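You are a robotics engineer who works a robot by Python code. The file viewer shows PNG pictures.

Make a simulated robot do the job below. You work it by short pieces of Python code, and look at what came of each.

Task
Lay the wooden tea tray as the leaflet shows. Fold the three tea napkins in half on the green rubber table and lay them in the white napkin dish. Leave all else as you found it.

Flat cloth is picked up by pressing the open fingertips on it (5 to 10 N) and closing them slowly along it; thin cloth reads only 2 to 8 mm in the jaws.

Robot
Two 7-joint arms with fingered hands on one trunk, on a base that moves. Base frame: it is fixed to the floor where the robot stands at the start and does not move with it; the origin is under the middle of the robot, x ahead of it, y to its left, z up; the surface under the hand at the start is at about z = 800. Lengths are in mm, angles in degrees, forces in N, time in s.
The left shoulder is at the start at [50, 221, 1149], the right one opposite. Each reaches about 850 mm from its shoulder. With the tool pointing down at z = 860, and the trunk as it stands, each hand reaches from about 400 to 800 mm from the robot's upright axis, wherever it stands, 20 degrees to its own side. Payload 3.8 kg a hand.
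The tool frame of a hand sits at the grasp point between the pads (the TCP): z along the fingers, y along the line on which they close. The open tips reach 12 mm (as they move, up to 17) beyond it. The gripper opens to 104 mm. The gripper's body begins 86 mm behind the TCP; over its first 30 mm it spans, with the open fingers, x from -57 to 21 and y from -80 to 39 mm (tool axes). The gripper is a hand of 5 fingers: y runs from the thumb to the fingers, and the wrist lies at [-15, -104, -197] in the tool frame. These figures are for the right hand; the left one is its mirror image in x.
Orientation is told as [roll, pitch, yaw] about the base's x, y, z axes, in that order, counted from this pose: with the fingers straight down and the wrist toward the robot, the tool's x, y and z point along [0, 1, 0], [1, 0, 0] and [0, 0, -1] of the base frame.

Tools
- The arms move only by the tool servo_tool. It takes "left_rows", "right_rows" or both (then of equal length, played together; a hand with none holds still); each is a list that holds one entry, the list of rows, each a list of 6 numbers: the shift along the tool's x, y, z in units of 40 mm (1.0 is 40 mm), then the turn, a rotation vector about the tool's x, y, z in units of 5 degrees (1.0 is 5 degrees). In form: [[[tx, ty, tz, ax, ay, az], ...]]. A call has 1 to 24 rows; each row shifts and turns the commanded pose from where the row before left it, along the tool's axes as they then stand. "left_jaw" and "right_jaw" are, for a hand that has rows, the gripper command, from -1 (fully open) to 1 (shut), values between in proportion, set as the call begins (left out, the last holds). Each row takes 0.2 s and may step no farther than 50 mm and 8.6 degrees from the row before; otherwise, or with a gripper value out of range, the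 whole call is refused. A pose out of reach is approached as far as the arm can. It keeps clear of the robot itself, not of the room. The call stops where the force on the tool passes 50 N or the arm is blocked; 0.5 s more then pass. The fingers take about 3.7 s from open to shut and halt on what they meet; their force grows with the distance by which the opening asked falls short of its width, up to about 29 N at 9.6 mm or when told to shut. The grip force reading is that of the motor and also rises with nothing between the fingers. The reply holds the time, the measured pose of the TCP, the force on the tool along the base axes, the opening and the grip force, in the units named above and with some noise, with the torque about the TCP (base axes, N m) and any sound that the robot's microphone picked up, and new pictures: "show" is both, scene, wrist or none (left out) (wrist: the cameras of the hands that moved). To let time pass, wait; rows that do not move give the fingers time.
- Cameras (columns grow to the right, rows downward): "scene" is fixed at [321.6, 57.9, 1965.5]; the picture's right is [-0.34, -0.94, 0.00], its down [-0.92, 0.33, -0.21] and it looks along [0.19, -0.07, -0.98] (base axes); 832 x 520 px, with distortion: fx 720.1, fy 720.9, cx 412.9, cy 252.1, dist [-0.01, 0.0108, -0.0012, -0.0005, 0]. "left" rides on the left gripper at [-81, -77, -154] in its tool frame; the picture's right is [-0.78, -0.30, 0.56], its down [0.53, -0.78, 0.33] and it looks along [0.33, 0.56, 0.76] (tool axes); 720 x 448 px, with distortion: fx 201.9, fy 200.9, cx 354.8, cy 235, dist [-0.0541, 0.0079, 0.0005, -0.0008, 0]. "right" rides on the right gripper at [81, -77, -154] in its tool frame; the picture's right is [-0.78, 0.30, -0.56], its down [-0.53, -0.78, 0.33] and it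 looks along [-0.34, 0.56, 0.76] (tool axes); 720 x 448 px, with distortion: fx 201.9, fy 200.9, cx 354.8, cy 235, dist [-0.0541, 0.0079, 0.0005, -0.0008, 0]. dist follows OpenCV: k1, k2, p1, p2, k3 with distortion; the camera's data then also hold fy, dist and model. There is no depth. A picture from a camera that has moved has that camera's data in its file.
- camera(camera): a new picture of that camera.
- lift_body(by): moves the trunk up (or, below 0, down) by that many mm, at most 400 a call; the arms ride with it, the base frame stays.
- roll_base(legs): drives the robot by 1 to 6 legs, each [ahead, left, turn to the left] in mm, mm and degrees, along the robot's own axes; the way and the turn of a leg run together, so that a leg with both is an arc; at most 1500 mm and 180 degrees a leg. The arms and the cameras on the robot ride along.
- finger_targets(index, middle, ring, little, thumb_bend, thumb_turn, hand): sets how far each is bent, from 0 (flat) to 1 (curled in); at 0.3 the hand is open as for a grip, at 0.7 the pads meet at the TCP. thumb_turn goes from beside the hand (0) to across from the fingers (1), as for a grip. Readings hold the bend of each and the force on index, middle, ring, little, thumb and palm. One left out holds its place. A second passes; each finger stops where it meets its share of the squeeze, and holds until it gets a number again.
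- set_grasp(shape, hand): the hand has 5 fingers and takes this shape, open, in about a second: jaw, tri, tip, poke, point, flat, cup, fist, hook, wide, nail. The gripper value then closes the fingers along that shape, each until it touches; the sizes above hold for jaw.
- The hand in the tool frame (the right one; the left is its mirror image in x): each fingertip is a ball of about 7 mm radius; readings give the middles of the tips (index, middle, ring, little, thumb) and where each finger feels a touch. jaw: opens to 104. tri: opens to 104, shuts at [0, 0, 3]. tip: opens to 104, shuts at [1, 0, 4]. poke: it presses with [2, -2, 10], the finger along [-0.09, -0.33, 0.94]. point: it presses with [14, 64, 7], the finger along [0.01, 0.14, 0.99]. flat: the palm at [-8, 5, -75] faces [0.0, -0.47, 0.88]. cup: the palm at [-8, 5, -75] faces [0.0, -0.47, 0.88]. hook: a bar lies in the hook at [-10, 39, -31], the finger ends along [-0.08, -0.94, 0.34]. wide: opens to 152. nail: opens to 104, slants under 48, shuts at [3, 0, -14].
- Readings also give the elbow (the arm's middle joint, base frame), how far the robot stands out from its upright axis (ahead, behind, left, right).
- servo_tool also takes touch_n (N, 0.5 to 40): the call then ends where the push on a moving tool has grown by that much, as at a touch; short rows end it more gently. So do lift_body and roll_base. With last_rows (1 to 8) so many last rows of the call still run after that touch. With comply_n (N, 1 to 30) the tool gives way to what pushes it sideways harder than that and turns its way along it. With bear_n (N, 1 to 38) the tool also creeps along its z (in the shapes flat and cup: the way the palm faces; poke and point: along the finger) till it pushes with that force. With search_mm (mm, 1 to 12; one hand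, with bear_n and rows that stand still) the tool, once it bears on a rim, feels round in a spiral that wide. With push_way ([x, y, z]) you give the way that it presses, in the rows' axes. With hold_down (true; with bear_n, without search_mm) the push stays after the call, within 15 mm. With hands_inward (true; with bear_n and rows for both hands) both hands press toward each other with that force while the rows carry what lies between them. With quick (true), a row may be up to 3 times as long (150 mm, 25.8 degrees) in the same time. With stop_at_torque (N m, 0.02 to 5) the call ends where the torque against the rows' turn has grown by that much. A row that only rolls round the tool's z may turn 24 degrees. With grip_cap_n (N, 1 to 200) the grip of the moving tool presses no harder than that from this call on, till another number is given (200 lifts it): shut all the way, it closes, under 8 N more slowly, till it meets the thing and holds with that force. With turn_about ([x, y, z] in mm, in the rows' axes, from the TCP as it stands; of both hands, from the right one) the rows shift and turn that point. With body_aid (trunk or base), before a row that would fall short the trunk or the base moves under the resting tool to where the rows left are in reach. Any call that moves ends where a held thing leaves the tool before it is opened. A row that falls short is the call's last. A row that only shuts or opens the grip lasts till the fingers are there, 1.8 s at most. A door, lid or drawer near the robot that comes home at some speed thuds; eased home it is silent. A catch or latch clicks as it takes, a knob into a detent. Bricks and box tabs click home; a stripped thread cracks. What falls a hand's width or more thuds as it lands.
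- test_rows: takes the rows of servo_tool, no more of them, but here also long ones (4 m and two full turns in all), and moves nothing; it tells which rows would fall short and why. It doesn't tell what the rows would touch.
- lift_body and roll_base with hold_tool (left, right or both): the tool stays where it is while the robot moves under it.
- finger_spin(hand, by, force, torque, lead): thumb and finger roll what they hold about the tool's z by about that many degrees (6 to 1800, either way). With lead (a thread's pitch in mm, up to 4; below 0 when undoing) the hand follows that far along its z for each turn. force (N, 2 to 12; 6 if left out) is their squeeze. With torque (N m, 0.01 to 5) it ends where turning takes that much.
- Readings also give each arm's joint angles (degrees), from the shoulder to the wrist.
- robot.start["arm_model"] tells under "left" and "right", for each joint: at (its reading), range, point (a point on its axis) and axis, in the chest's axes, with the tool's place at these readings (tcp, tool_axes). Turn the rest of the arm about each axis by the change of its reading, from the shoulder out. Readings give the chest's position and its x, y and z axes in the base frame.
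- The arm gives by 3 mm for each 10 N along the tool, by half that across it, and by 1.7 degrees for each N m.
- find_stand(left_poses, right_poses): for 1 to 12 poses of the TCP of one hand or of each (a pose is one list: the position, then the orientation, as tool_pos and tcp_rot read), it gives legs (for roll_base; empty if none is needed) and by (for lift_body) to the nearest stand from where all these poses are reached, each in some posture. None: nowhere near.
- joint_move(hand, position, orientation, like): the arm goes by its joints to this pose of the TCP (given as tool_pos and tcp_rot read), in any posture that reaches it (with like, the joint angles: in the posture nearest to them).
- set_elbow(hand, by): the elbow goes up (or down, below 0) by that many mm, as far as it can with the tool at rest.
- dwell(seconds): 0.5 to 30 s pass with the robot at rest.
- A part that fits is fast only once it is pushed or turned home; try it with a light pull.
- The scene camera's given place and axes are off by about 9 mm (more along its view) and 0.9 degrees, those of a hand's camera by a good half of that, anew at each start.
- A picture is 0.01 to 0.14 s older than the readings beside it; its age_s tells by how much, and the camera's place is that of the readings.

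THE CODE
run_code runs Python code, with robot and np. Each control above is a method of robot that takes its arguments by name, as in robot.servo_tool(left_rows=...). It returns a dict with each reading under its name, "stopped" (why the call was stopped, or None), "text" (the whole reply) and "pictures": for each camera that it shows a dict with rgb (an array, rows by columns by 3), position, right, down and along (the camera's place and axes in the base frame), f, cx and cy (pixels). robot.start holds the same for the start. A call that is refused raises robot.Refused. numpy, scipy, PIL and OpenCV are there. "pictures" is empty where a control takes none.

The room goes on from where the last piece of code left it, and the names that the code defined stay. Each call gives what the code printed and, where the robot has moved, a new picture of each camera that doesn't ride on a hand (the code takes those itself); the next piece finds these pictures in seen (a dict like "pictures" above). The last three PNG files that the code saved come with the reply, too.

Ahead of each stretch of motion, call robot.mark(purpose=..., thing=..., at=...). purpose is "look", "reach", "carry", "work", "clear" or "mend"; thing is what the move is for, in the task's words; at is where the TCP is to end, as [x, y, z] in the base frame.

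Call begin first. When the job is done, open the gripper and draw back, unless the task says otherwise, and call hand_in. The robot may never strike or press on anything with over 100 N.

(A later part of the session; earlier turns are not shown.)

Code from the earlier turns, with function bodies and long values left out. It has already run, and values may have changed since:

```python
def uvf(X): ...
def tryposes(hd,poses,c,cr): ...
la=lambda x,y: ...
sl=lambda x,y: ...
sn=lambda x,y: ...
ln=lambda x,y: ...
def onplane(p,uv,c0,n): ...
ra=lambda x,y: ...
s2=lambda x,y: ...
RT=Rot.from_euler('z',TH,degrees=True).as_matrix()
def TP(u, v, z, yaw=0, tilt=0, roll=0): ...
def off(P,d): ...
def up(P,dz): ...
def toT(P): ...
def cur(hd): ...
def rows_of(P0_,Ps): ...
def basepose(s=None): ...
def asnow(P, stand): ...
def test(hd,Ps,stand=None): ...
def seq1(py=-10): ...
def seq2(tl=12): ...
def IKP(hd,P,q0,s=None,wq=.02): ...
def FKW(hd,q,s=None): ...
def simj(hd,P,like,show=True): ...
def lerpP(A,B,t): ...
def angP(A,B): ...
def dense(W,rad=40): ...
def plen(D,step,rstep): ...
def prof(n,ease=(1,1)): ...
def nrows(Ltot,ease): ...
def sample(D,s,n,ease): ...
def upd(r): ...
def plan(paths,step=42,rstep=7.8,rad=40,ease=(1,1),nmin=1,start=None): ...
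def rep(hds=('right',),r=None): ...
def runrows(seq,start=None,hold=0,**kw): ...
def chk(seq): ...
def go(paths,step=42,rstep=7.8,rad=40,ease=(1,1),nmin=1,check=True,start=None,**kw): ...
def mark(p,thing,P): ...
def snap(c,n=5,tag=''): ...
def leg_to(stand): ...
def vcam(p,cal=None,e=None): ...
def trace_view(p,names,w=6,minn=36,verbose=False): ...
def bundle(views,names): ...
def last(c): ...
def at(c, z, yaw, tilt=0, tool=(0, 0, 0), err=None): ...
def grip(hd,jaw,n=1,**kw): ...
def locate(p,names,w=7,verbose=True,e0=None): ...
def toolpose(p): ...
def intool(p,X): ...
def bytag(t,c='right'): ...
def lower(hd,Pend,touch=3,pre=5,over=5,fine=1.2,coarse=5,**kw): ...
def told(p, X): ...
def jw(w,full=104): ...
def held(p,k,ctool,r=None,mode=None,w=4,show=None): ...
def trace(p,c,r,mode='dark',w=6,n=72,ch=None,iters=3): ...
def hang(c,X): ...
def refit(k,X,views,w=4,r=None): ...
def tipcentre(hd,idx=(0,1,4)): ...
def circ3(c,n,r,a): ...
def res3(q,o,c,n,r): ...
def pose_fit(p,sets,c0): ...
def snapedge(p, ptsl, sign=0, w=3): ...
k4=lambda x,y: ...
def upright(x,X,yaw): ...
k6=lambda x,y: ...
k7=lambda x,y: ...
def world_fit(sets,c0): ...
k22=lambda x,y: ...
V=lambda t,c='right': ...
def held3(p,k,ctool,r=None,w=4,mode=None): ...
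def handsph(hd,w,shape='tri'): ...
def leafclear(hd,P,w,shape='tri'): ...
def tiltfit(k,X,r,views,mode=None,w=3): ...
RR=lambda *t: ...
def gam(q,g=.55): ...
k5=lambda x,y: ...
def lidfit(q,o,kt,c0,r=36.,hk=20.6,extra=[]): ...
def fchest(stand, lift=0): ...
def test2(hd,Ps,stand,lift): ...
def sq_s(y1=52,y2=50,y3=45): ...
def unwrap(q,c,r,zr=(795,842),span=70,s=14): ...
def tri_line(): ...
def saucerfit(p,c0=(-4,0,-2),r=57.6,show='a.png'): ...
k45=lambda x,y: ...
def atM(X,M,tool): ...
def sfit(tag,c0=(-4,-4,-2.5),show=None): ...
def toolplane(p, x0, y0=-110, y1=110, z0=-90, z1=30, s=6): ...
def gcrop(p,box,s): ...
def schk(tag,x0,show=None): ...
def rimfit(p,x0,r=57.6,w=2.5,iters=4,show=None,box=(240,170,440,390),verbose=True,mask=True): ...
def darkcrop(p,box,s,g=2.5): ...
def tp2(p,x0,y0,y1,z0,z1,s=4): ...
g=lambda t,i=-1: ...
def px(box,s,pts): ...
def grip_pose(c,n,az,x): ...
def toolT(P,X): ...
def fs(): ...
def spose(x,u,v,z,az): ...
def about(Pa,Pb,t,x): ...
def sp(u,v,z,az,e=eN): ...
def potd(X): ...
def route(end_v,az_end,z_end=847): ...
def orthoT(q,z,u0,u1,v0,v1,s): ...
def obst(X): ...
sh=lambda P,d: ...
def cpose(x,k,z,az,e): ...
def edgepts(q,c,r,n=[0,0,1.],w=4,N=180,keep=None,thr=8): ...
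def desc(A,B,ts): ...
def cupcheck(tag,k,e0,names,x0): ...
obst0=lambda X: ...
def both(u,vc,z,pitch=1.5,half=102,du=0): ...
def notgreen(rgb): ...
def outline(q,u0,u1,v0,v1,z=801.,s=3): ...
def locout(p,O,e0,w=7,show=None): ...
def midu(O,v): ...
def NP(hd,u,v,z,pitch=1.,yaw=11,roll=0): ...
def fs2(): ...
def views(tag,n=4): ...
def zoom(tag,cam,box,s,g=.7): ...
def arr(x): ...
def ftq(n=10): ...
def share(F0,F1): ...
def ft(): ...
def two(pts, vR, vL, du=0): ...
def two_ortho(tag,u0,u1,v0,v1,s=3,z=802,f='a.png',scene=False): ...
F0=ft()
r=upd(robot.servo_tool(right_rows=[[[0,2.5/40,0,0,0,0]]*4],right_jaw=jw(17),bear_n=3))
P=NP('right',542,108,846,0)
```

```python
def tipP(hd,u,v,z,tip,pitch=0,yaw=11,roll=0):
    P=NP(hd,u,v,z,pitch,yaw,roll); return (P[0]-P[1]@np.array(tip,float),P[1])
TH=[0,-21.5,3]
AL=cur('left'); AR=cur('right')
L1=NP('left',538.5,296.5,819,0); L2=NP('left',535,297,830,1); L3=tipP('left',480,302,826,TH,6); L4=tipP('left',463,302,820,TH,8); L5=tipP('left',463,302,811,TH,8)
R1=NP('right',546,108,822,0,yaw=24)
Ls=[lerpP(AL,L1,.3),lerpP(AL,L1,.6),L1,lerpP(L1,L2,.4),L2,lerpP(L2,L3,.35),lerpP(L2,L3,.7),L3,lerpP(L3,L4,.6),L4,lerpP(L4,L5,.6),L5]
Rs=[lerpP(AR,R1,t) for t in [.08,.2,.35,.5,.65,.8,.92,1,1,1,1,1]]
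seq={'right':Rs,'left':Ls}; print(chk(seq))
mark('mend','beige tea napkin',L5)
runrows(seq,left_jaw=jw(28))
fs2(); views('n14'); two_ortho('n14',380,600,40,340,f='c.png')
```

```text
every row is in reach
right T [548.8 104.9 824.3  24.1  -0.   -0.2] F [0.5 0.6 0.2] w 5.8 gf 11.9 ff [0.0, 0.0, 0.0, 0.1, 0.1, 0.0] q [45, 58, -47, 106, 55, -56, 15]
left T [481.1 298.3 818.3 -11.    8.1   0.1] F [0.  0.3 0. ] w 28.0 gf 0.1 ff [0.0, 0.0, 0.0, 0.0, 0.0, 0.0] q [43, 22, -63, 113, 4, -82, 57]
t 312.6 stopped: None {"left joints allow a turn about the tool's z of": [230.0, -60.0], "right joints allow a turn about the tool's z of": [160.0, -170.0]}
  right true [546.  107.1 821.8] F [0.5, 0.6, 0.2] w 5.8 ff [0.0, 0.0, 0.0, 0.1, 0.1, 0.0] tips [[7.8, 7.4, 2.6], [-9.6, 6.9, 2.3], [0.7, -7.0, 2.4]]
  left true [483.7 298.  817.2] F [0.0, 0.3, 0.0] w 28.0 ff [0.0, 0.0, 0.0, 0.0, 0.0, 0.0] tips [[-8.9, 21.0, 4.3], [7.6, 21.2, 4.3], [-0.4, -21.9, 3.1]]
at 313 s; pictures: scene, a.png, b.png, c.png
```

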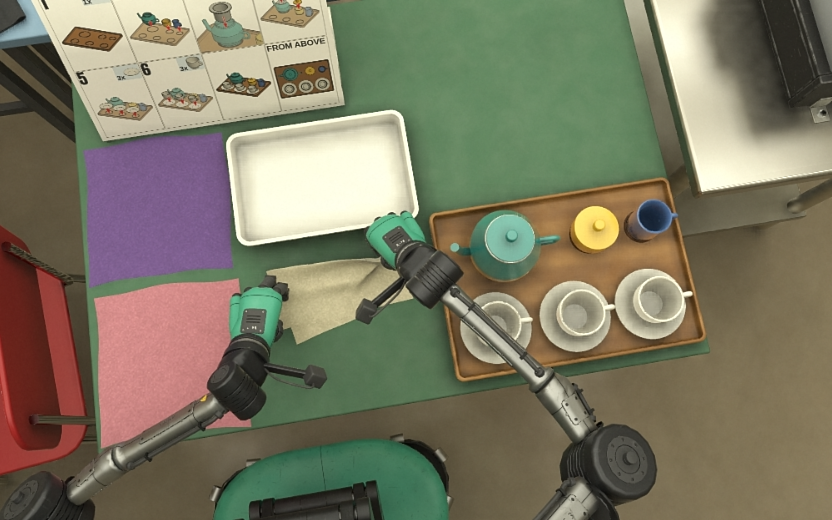

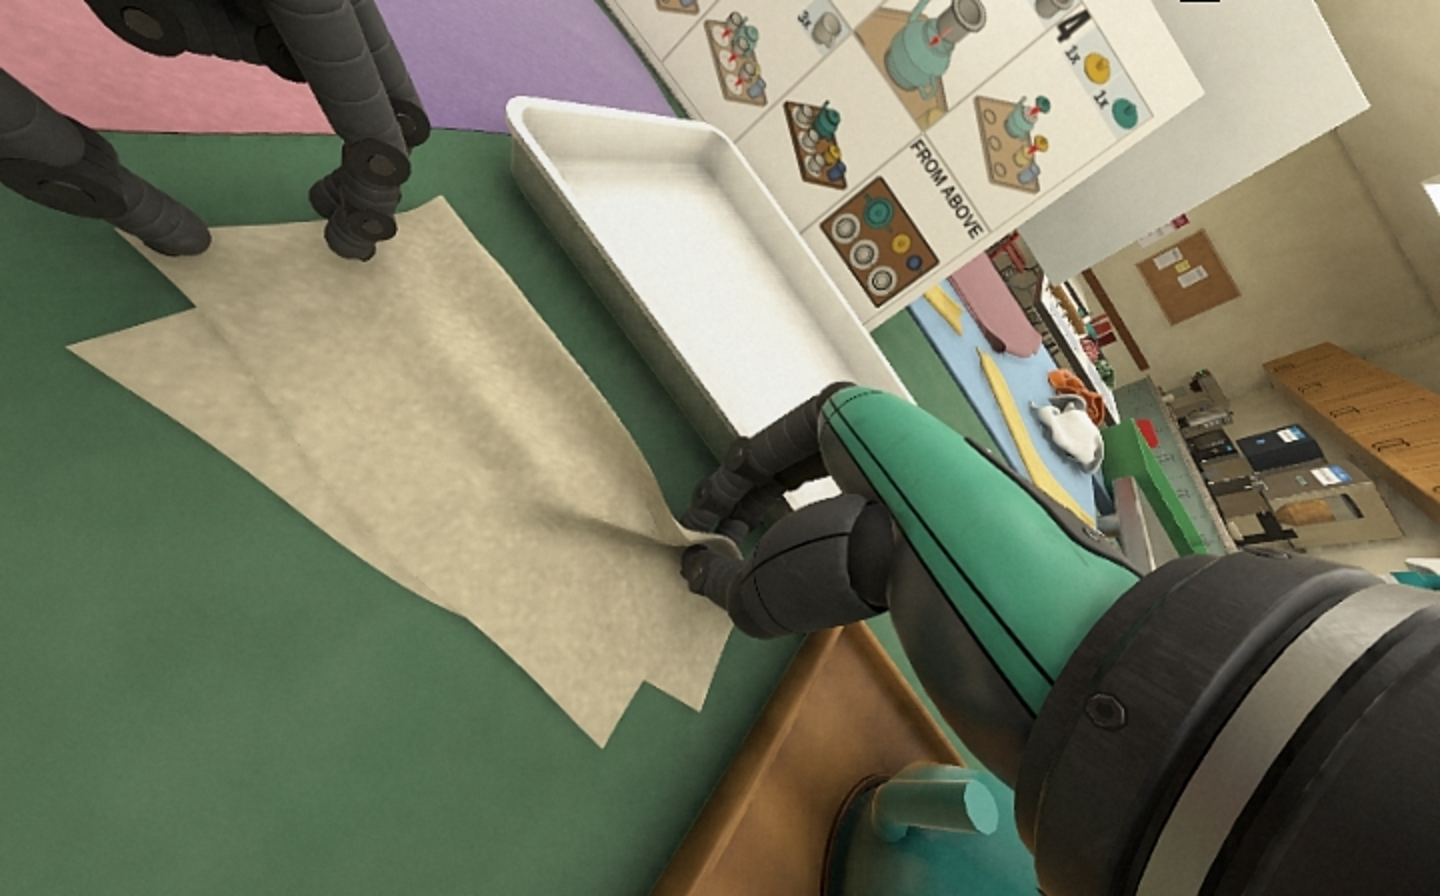

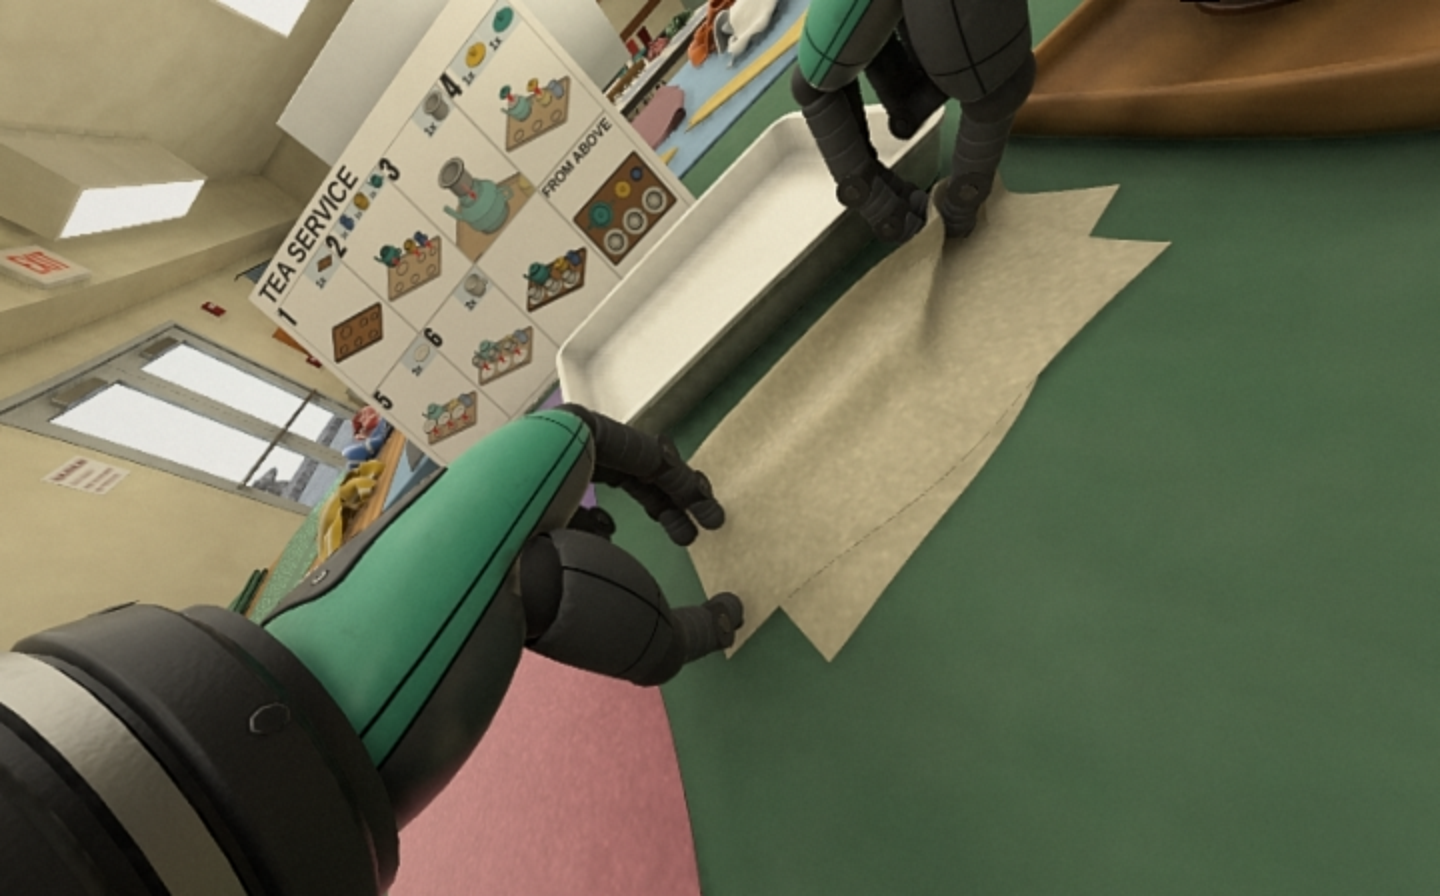

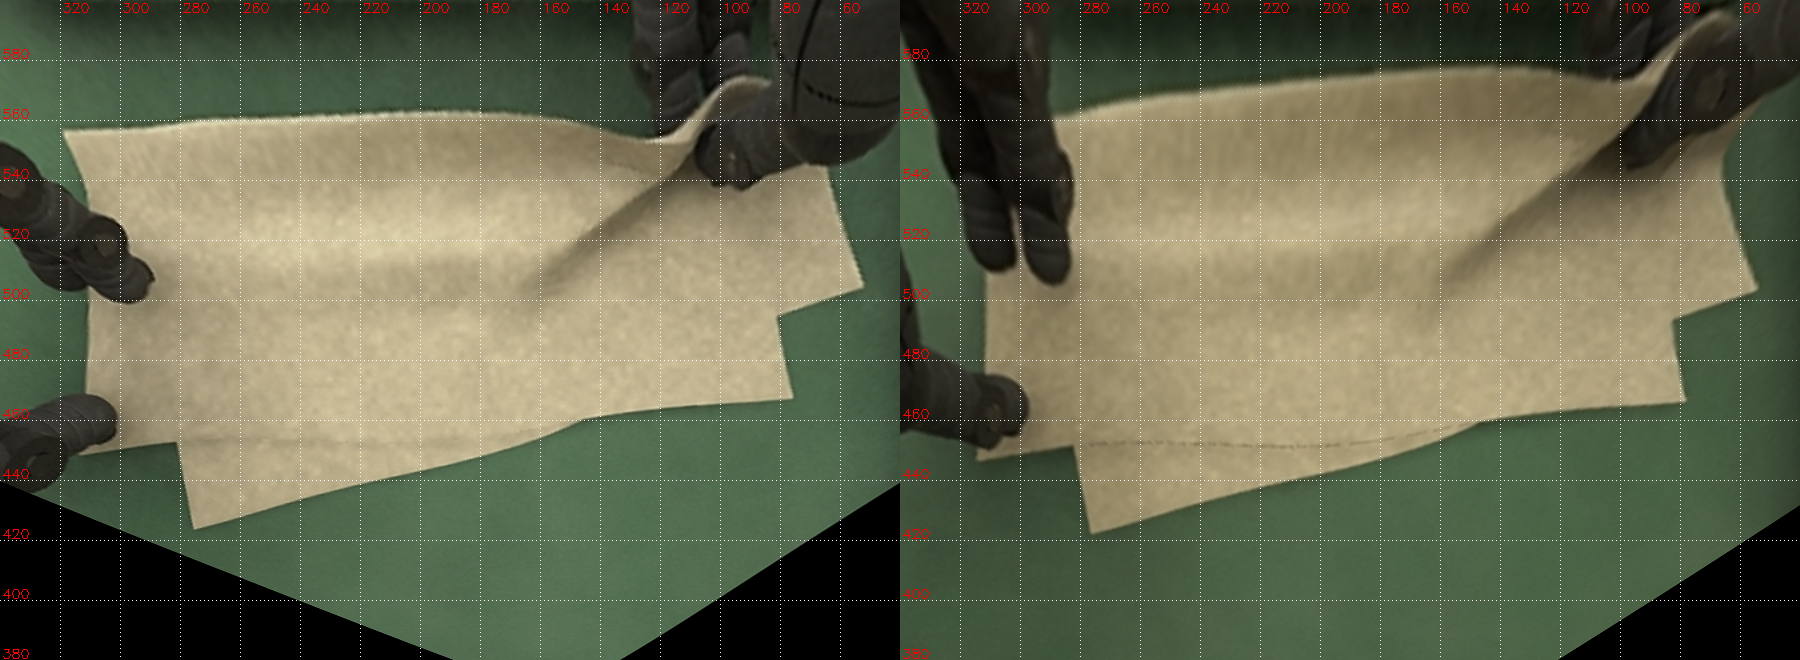

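```python
r=upd(robot.servo_tool(left_rows=[[[0,0,2/40,0,0,0],[0]*6,[0]*6]],bear_n=3)); rep(['left'],r)
A=cur('left'); 
pts=[(-6,-1.5),(-14,-3.5),(-23,-6),(-32,-8.5),(-40,-12),(-47,-16),(-51,-19)]
Ps=[(A[0]+RT@np.array([du,dv,0]),A[1]) for du,dv in pts]
mark('mend','beige tea napkin',Ps[-1])
runrows({'left':Ps},bear_n=3)
fs2(); views('n15'); two_ortho('n15',380,600,40,340,f='c.png')
```

```text
left T [481.7 298.  813.5 -11.    8.1   0.1] F [-0.6  0.1  1.2] w 28.0 gf 0.1 ff [0.1, 0.0, 0.0, 0.1, 0.1, 0.0] q [42, 22, -63, 112, 3, -82, 57]
t 313.4 stopped: None {'left_mean force': [-0.07, -0.15, 0.04], 'right_mean force': [0.47, 0.62, 0.19], "left joints allow a turn about the tool's z of": [230.0, -60.0]}
left T [433.  280.2 812.2 -11.    8.3   0.1] F [4.4 1.3 7.9] w 28.1 gf 0.1 ff [0.1, 0.1, 0.0, 0.0, 3.5, 0.1] q [39, 20, -67, 118, -2, -87, 60]
t 315.4 stopped: None {'left_touch': [None, None, None, None, [-1.8, -22.5, 11.8]], "left joints allow a turn about the tool's z of": [240.0, -50.0]}
  right true [546.1 107.3 821.7] F [0.4, 0.5, 0.2] w 5.8 ff [0.1, 0.0, 0.1, 0.0, 0.0, 0.0] tips [[7.8, 7.4, 2.6], [-9.6, 6.9, 2.3], [0.7, -7.0, 2.4]]
  left true [435.5 279.9 811.1] F [4.4, 1.3, 7.9] w 28.1 ff [0.1, 0.1, 0.0, 0.0, 3.5, 0.1] tips [[-8.9, 21.0, 4.3], [7.6, 21.2, 4.3], [0.9, -20.1, 1.9]]
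at 315 s; pictures: scene, a.png, b.png, c.png
```

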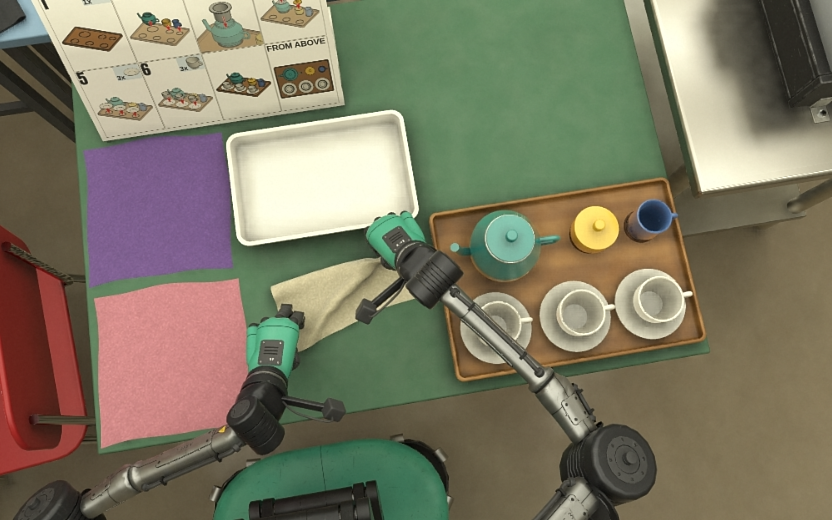

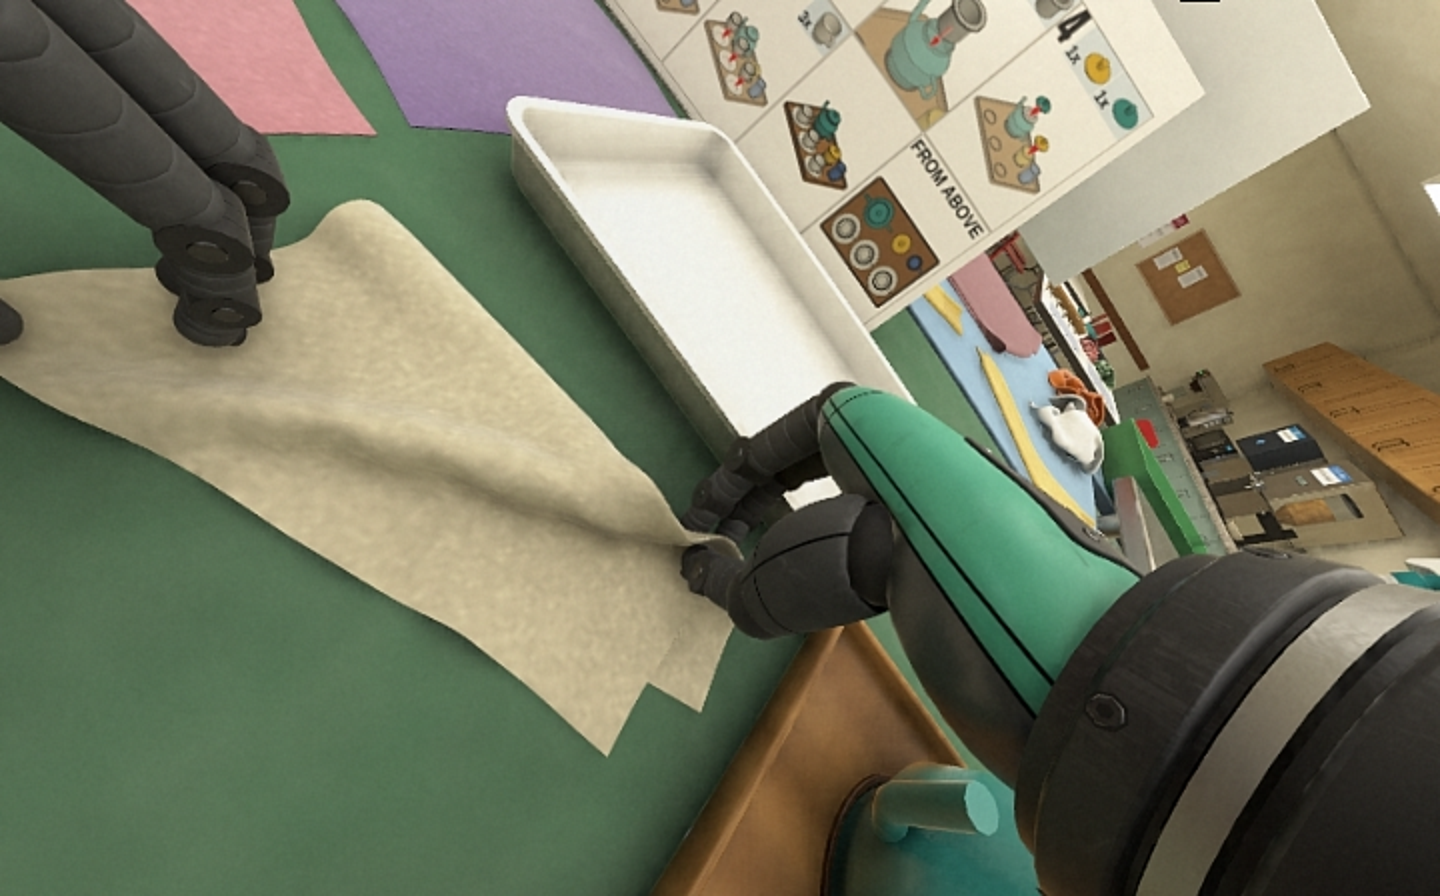

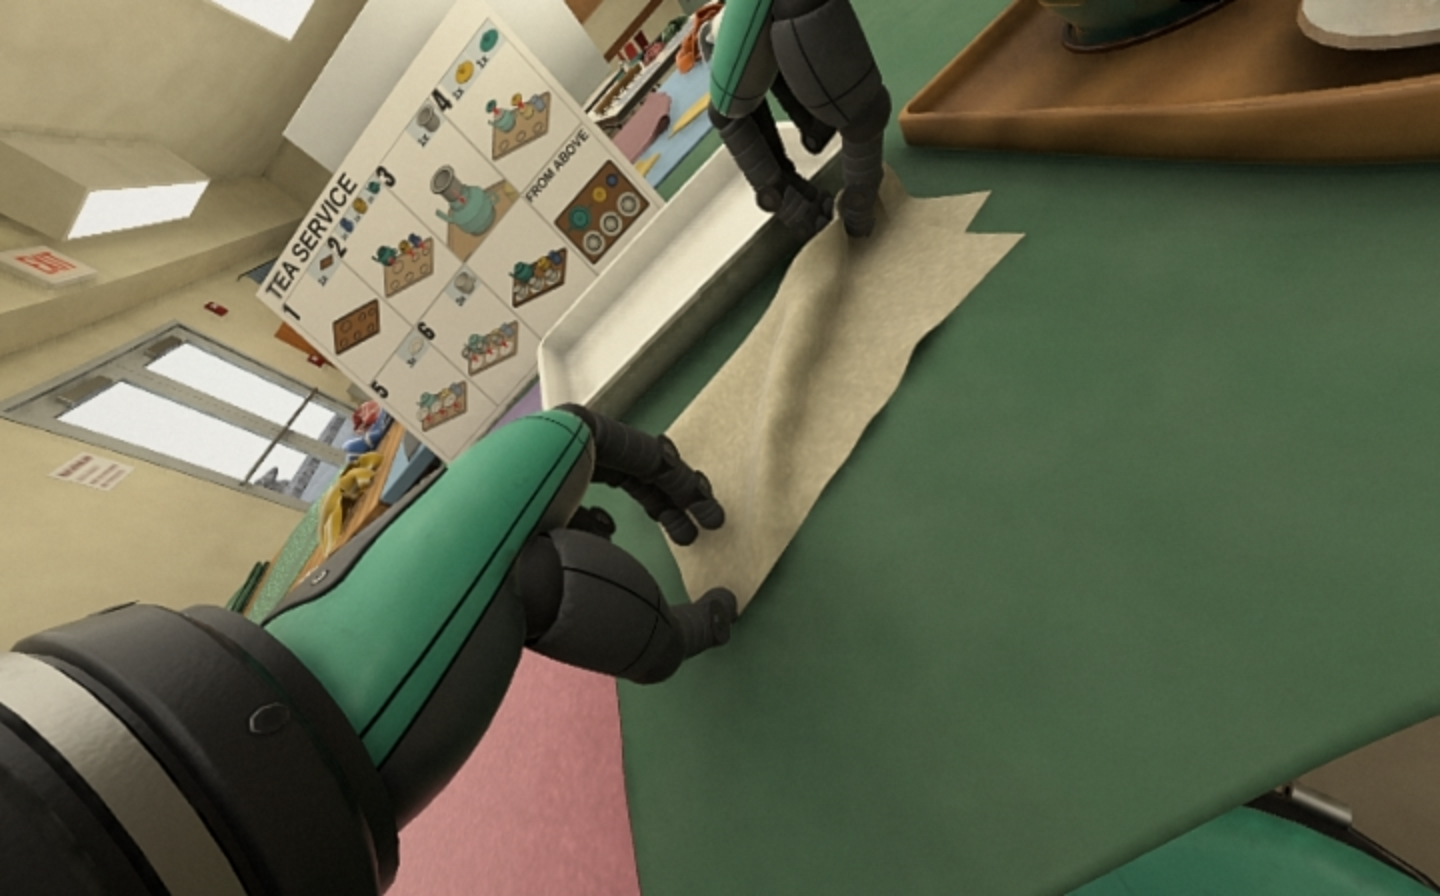

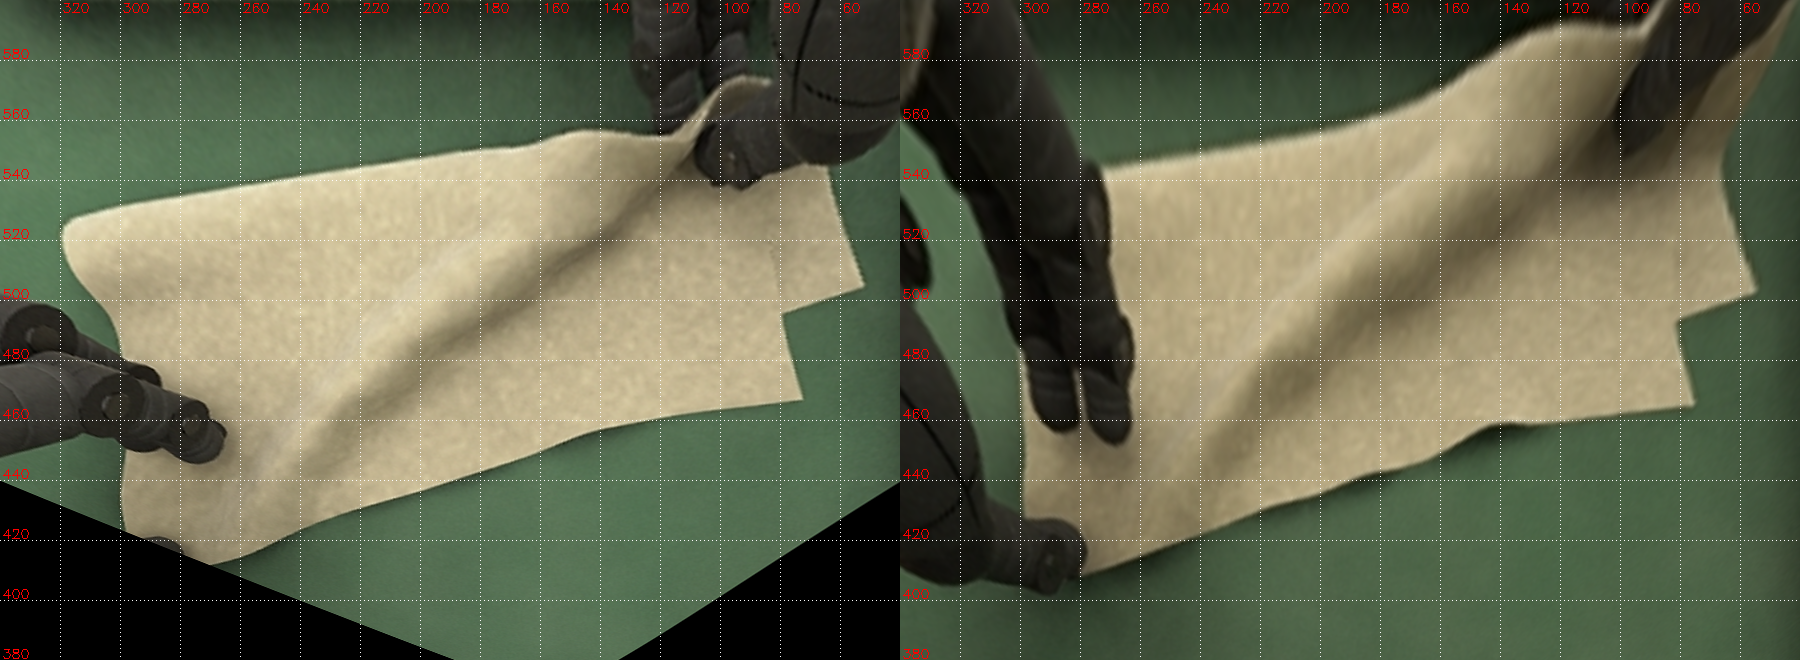

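```python
AL=cur('left'); AR=cur('right')
L1=up(AL,12); L2=NP('left',480,282,838,3,yaw=4); L3=NP('left',513,282,832,0,yaw=0)
R1=NP('right',546,107,822,0,yaw=30)
mark('mend','beige tea napkin',up(L3,-20))
go({'left':[L1,L2,L3],'right':[R1]},step=16,rad=10,left_jaw=jw(26))
fs2(); views('n16'); two_ortho('n16',380,600,40,340,f='c.png',scene=False)
```

```text
left T [509.6 281.9 829.6   0.1  -0.2   0.2] F [0.  0.2 0. ] w 26.3 gf 0.1 ff [0.1, 0.0, 0.0, 0.1, 0.1, 0.0] q [47, 9, -58, 100, 7, -93, 58]
right T [549.2 105.1 825.   30.1  -0.1  -0.2] F [ 0.3  0.6 -0.1] w 5.8 gf 12.4 ff [0.0, 0.0, 0.1, 0.0, 0.0, 0.0] q [46, 58, -47, 104, 61, -55, 6]
t 317.4 stopped: None {"left joints allow a turn about the tool's z of": [160.0, -40.0], "right joints allow a turn about the tool's z of": [100.0, -160.0]}
  right true [546.4 107.3 822.5] F [0.3, 0.6, -0.1] w 5.8 ff [0.0, 0.0, 0.1, 0.0, 0.0, 0.0] tips [[7.8, 7.4, 2.6], [-9.6, 6.9, 2.3], [0.7, -7.0, 2.4]]
  left true [512.1 281.6 828.5] F [0.0, 0.2, 0.0] w 26.3 ff [0.1, 0.0, 0.0, 0.1, 0.1, 0.0] tips [[-10.0, 20.4, 3.9], [8.1, 19.9, 4.5], [-0.3, -21.5, 3.2]]
at 317 s; pictures: scene, a.png, b.png, c.png
```

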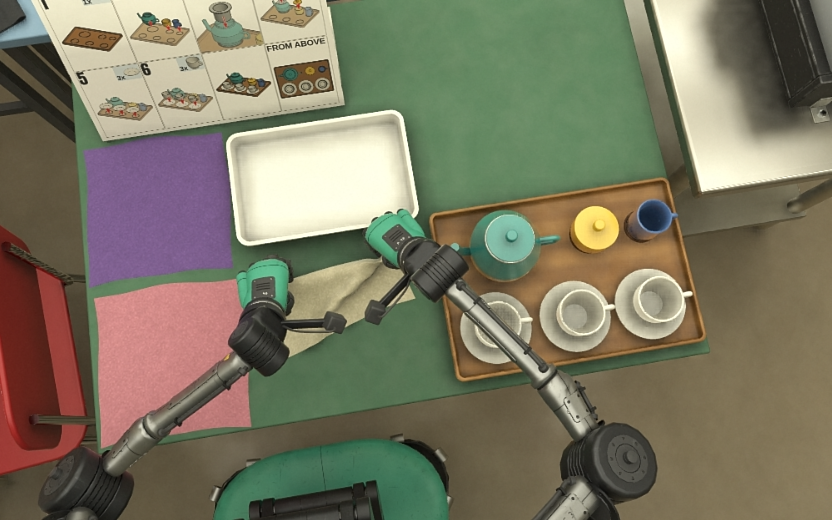

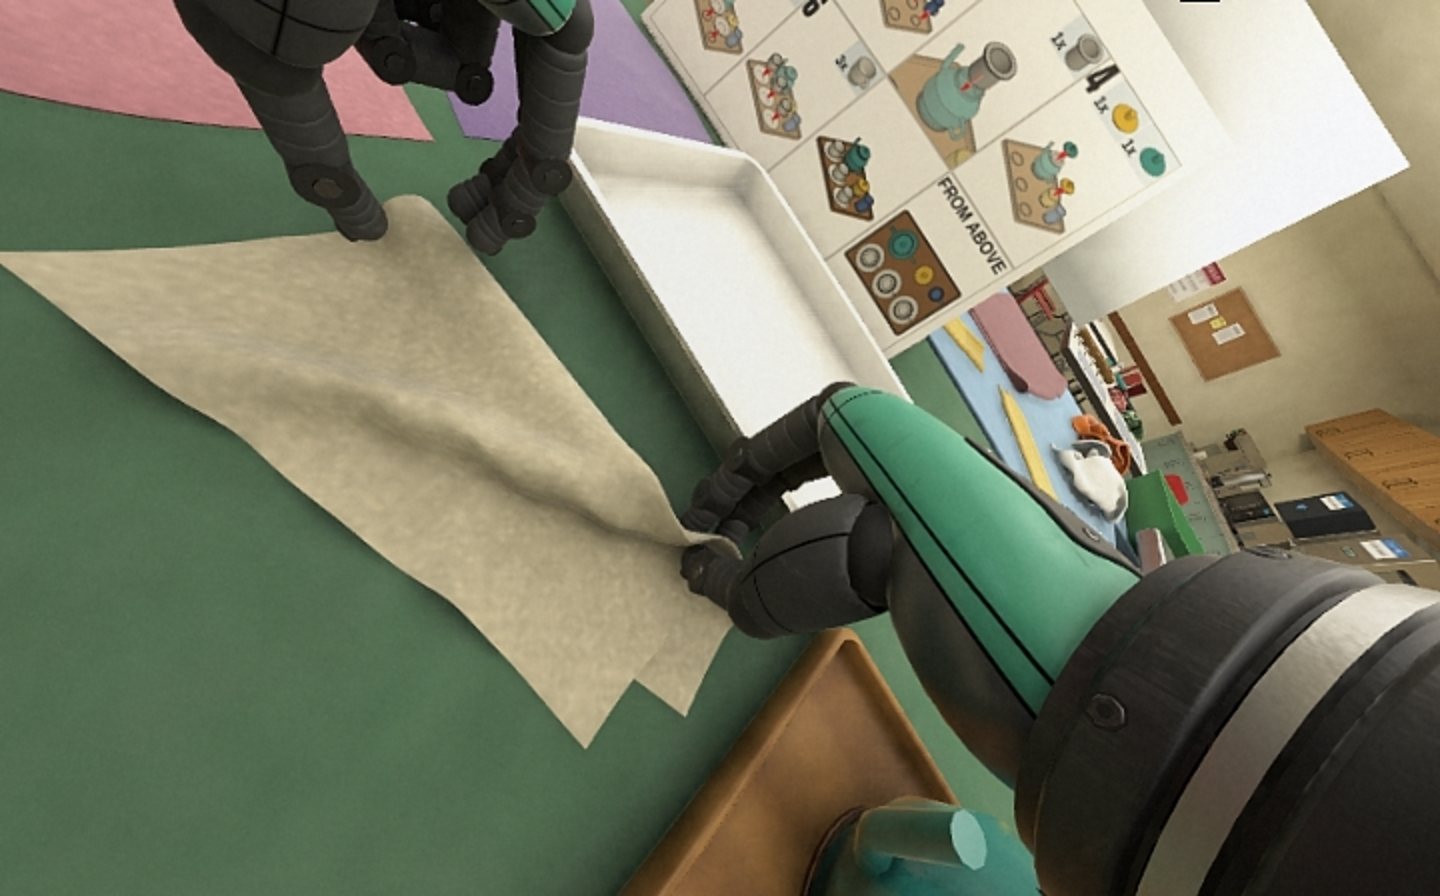

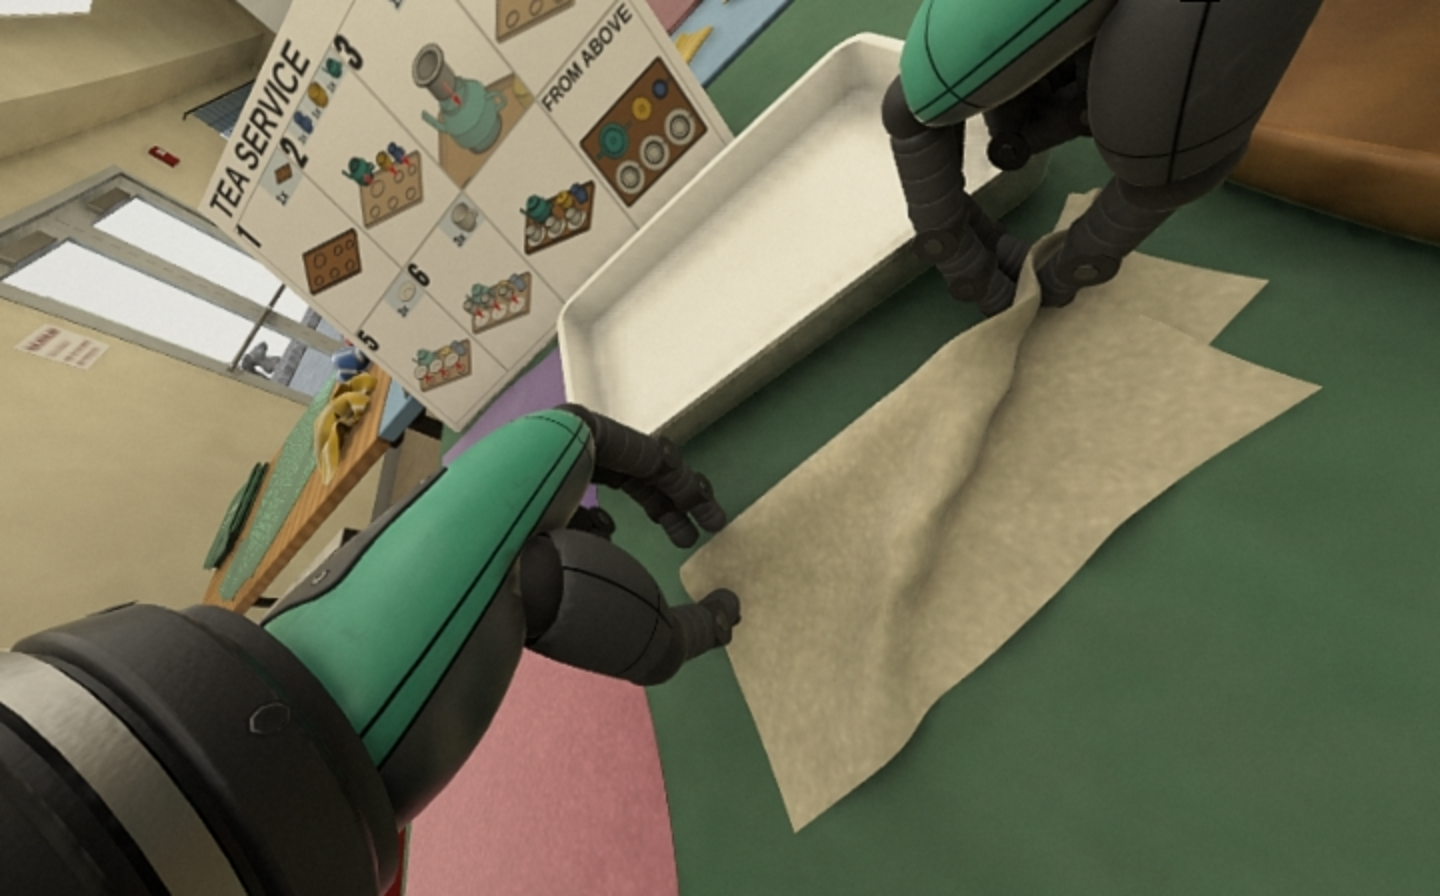

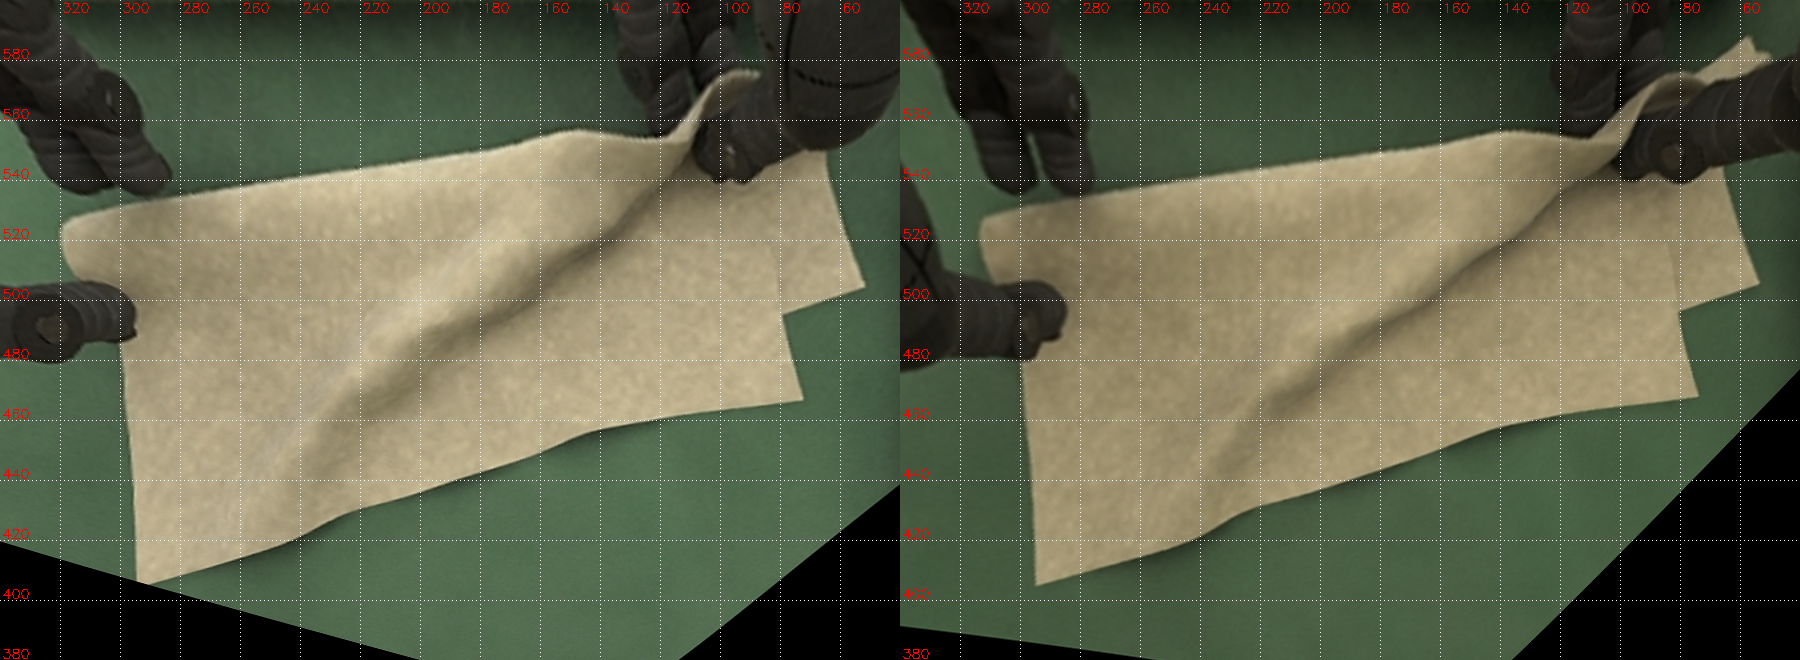

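```python
P=NP('left',517,283,813,-.5,yaw=0)
mark('mend','beige tea napkin',up(P,-4))
go({'left':[NP('left',517,283,826,-.5,yaw=0),P]},step=7,rad=3)
F0=ft()
r=upd(robot.servo_tool(left_rows=[[[0]*6]*3],bear_n=5)); rep(['left'],r); share({'left':F0['left']},ft())
r=upd(robot.servo_tool(left_rows=[[[0,2/40,0,0,0,0]]*3+[[0]*6]*3],left_jaw=1,grip_cap_n=12,bear_n=5)); rep(['left'],r)
fs2(); views('n17'); two_ortho('n17',380,600,40,340,f='c.png')
```

```text
left T [513.6 282.6 813.9   0.1  -0.7  -0.2] F [0.3 0.  0.2] w 26.3 gf 0.1 ff [0.0, 0.0, 0.0, 0.0, 0.0, 0.0] q [46, 9, -58, 98, 7, -91, 58]
t 318.9 stopped: None {"left joints allow a turn about the tool's z of": [150.0, -50.0]}
left T [513.9 282.4 809.5   0.1  -0.7  -0.3] F [0.6 0.1 4.4] w 26.5 gf 0.0 ff [0.0, 0.8, 0.0, 0.0, 0.0, 0.0] q [46, 9, -58, 97, 6, -90, 58]
t 319.8 stopped: None {'left_mean force': [0.2, -0.26, 0.75], 'left_touch': [None, [12.8, 18.2, 12.1], None, None, None], 'right_mean force': [0.24, 0.61, -0.08], "left joints allow a turn about the tool's z of": [150.0, -50.0]}
left F tool [ 0.1  0.2 -4.2] contact x,y 6.2 -18.6 T [513.9 282.4 809.5   0.1  -0.7  -0.3] tips [[-10.0, 20.4, 3.9], [8.1, 19.9, 4.5], [-0.3, -21.5, 3.2]]
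left T [520.5 282.2 809.7  -0.   -0.6  -0.3] F [ 1.3 -0.7  3.1] w 0.0 gf 12.3 ff [0.0, 0.0, 0.0, 0.0, 0.1, 0.1] q [46, 9, -58, 96, 6, -89, 58]
t 321.6 stopped: None {'left_mean force': [1.44, -0.42, 4.0], 'right_mean force': [0.35, 0.54, 0.02], "left joints allow a turn about the tool's z of": [150.0, -60.0]}
  right true [546.1 107.3 822.6] F [0.4, 0.6, 0.0] w 5.8 ff [0.0, 0.0, 0.0, 0.0, 0.1, 0.1] tips [[7.8, 7.4, 2.6], [-9.6, 6.9, 2.3], [0.8, -6.2, 2.2]]
  left true [523.  281.9 808.6] F [1.3, -0.7, 3.1] w 0.0 ff [0.0, 0.0, 0.0, 0.0, 0.1, 0.1] tips [[-8.0, 1.1, 3.7], [9.3, 2.5, 4.0], [-0.3, -12.0, 1.6]]
at 322 s; pictures: scene, a.png, b.png, c.png
```

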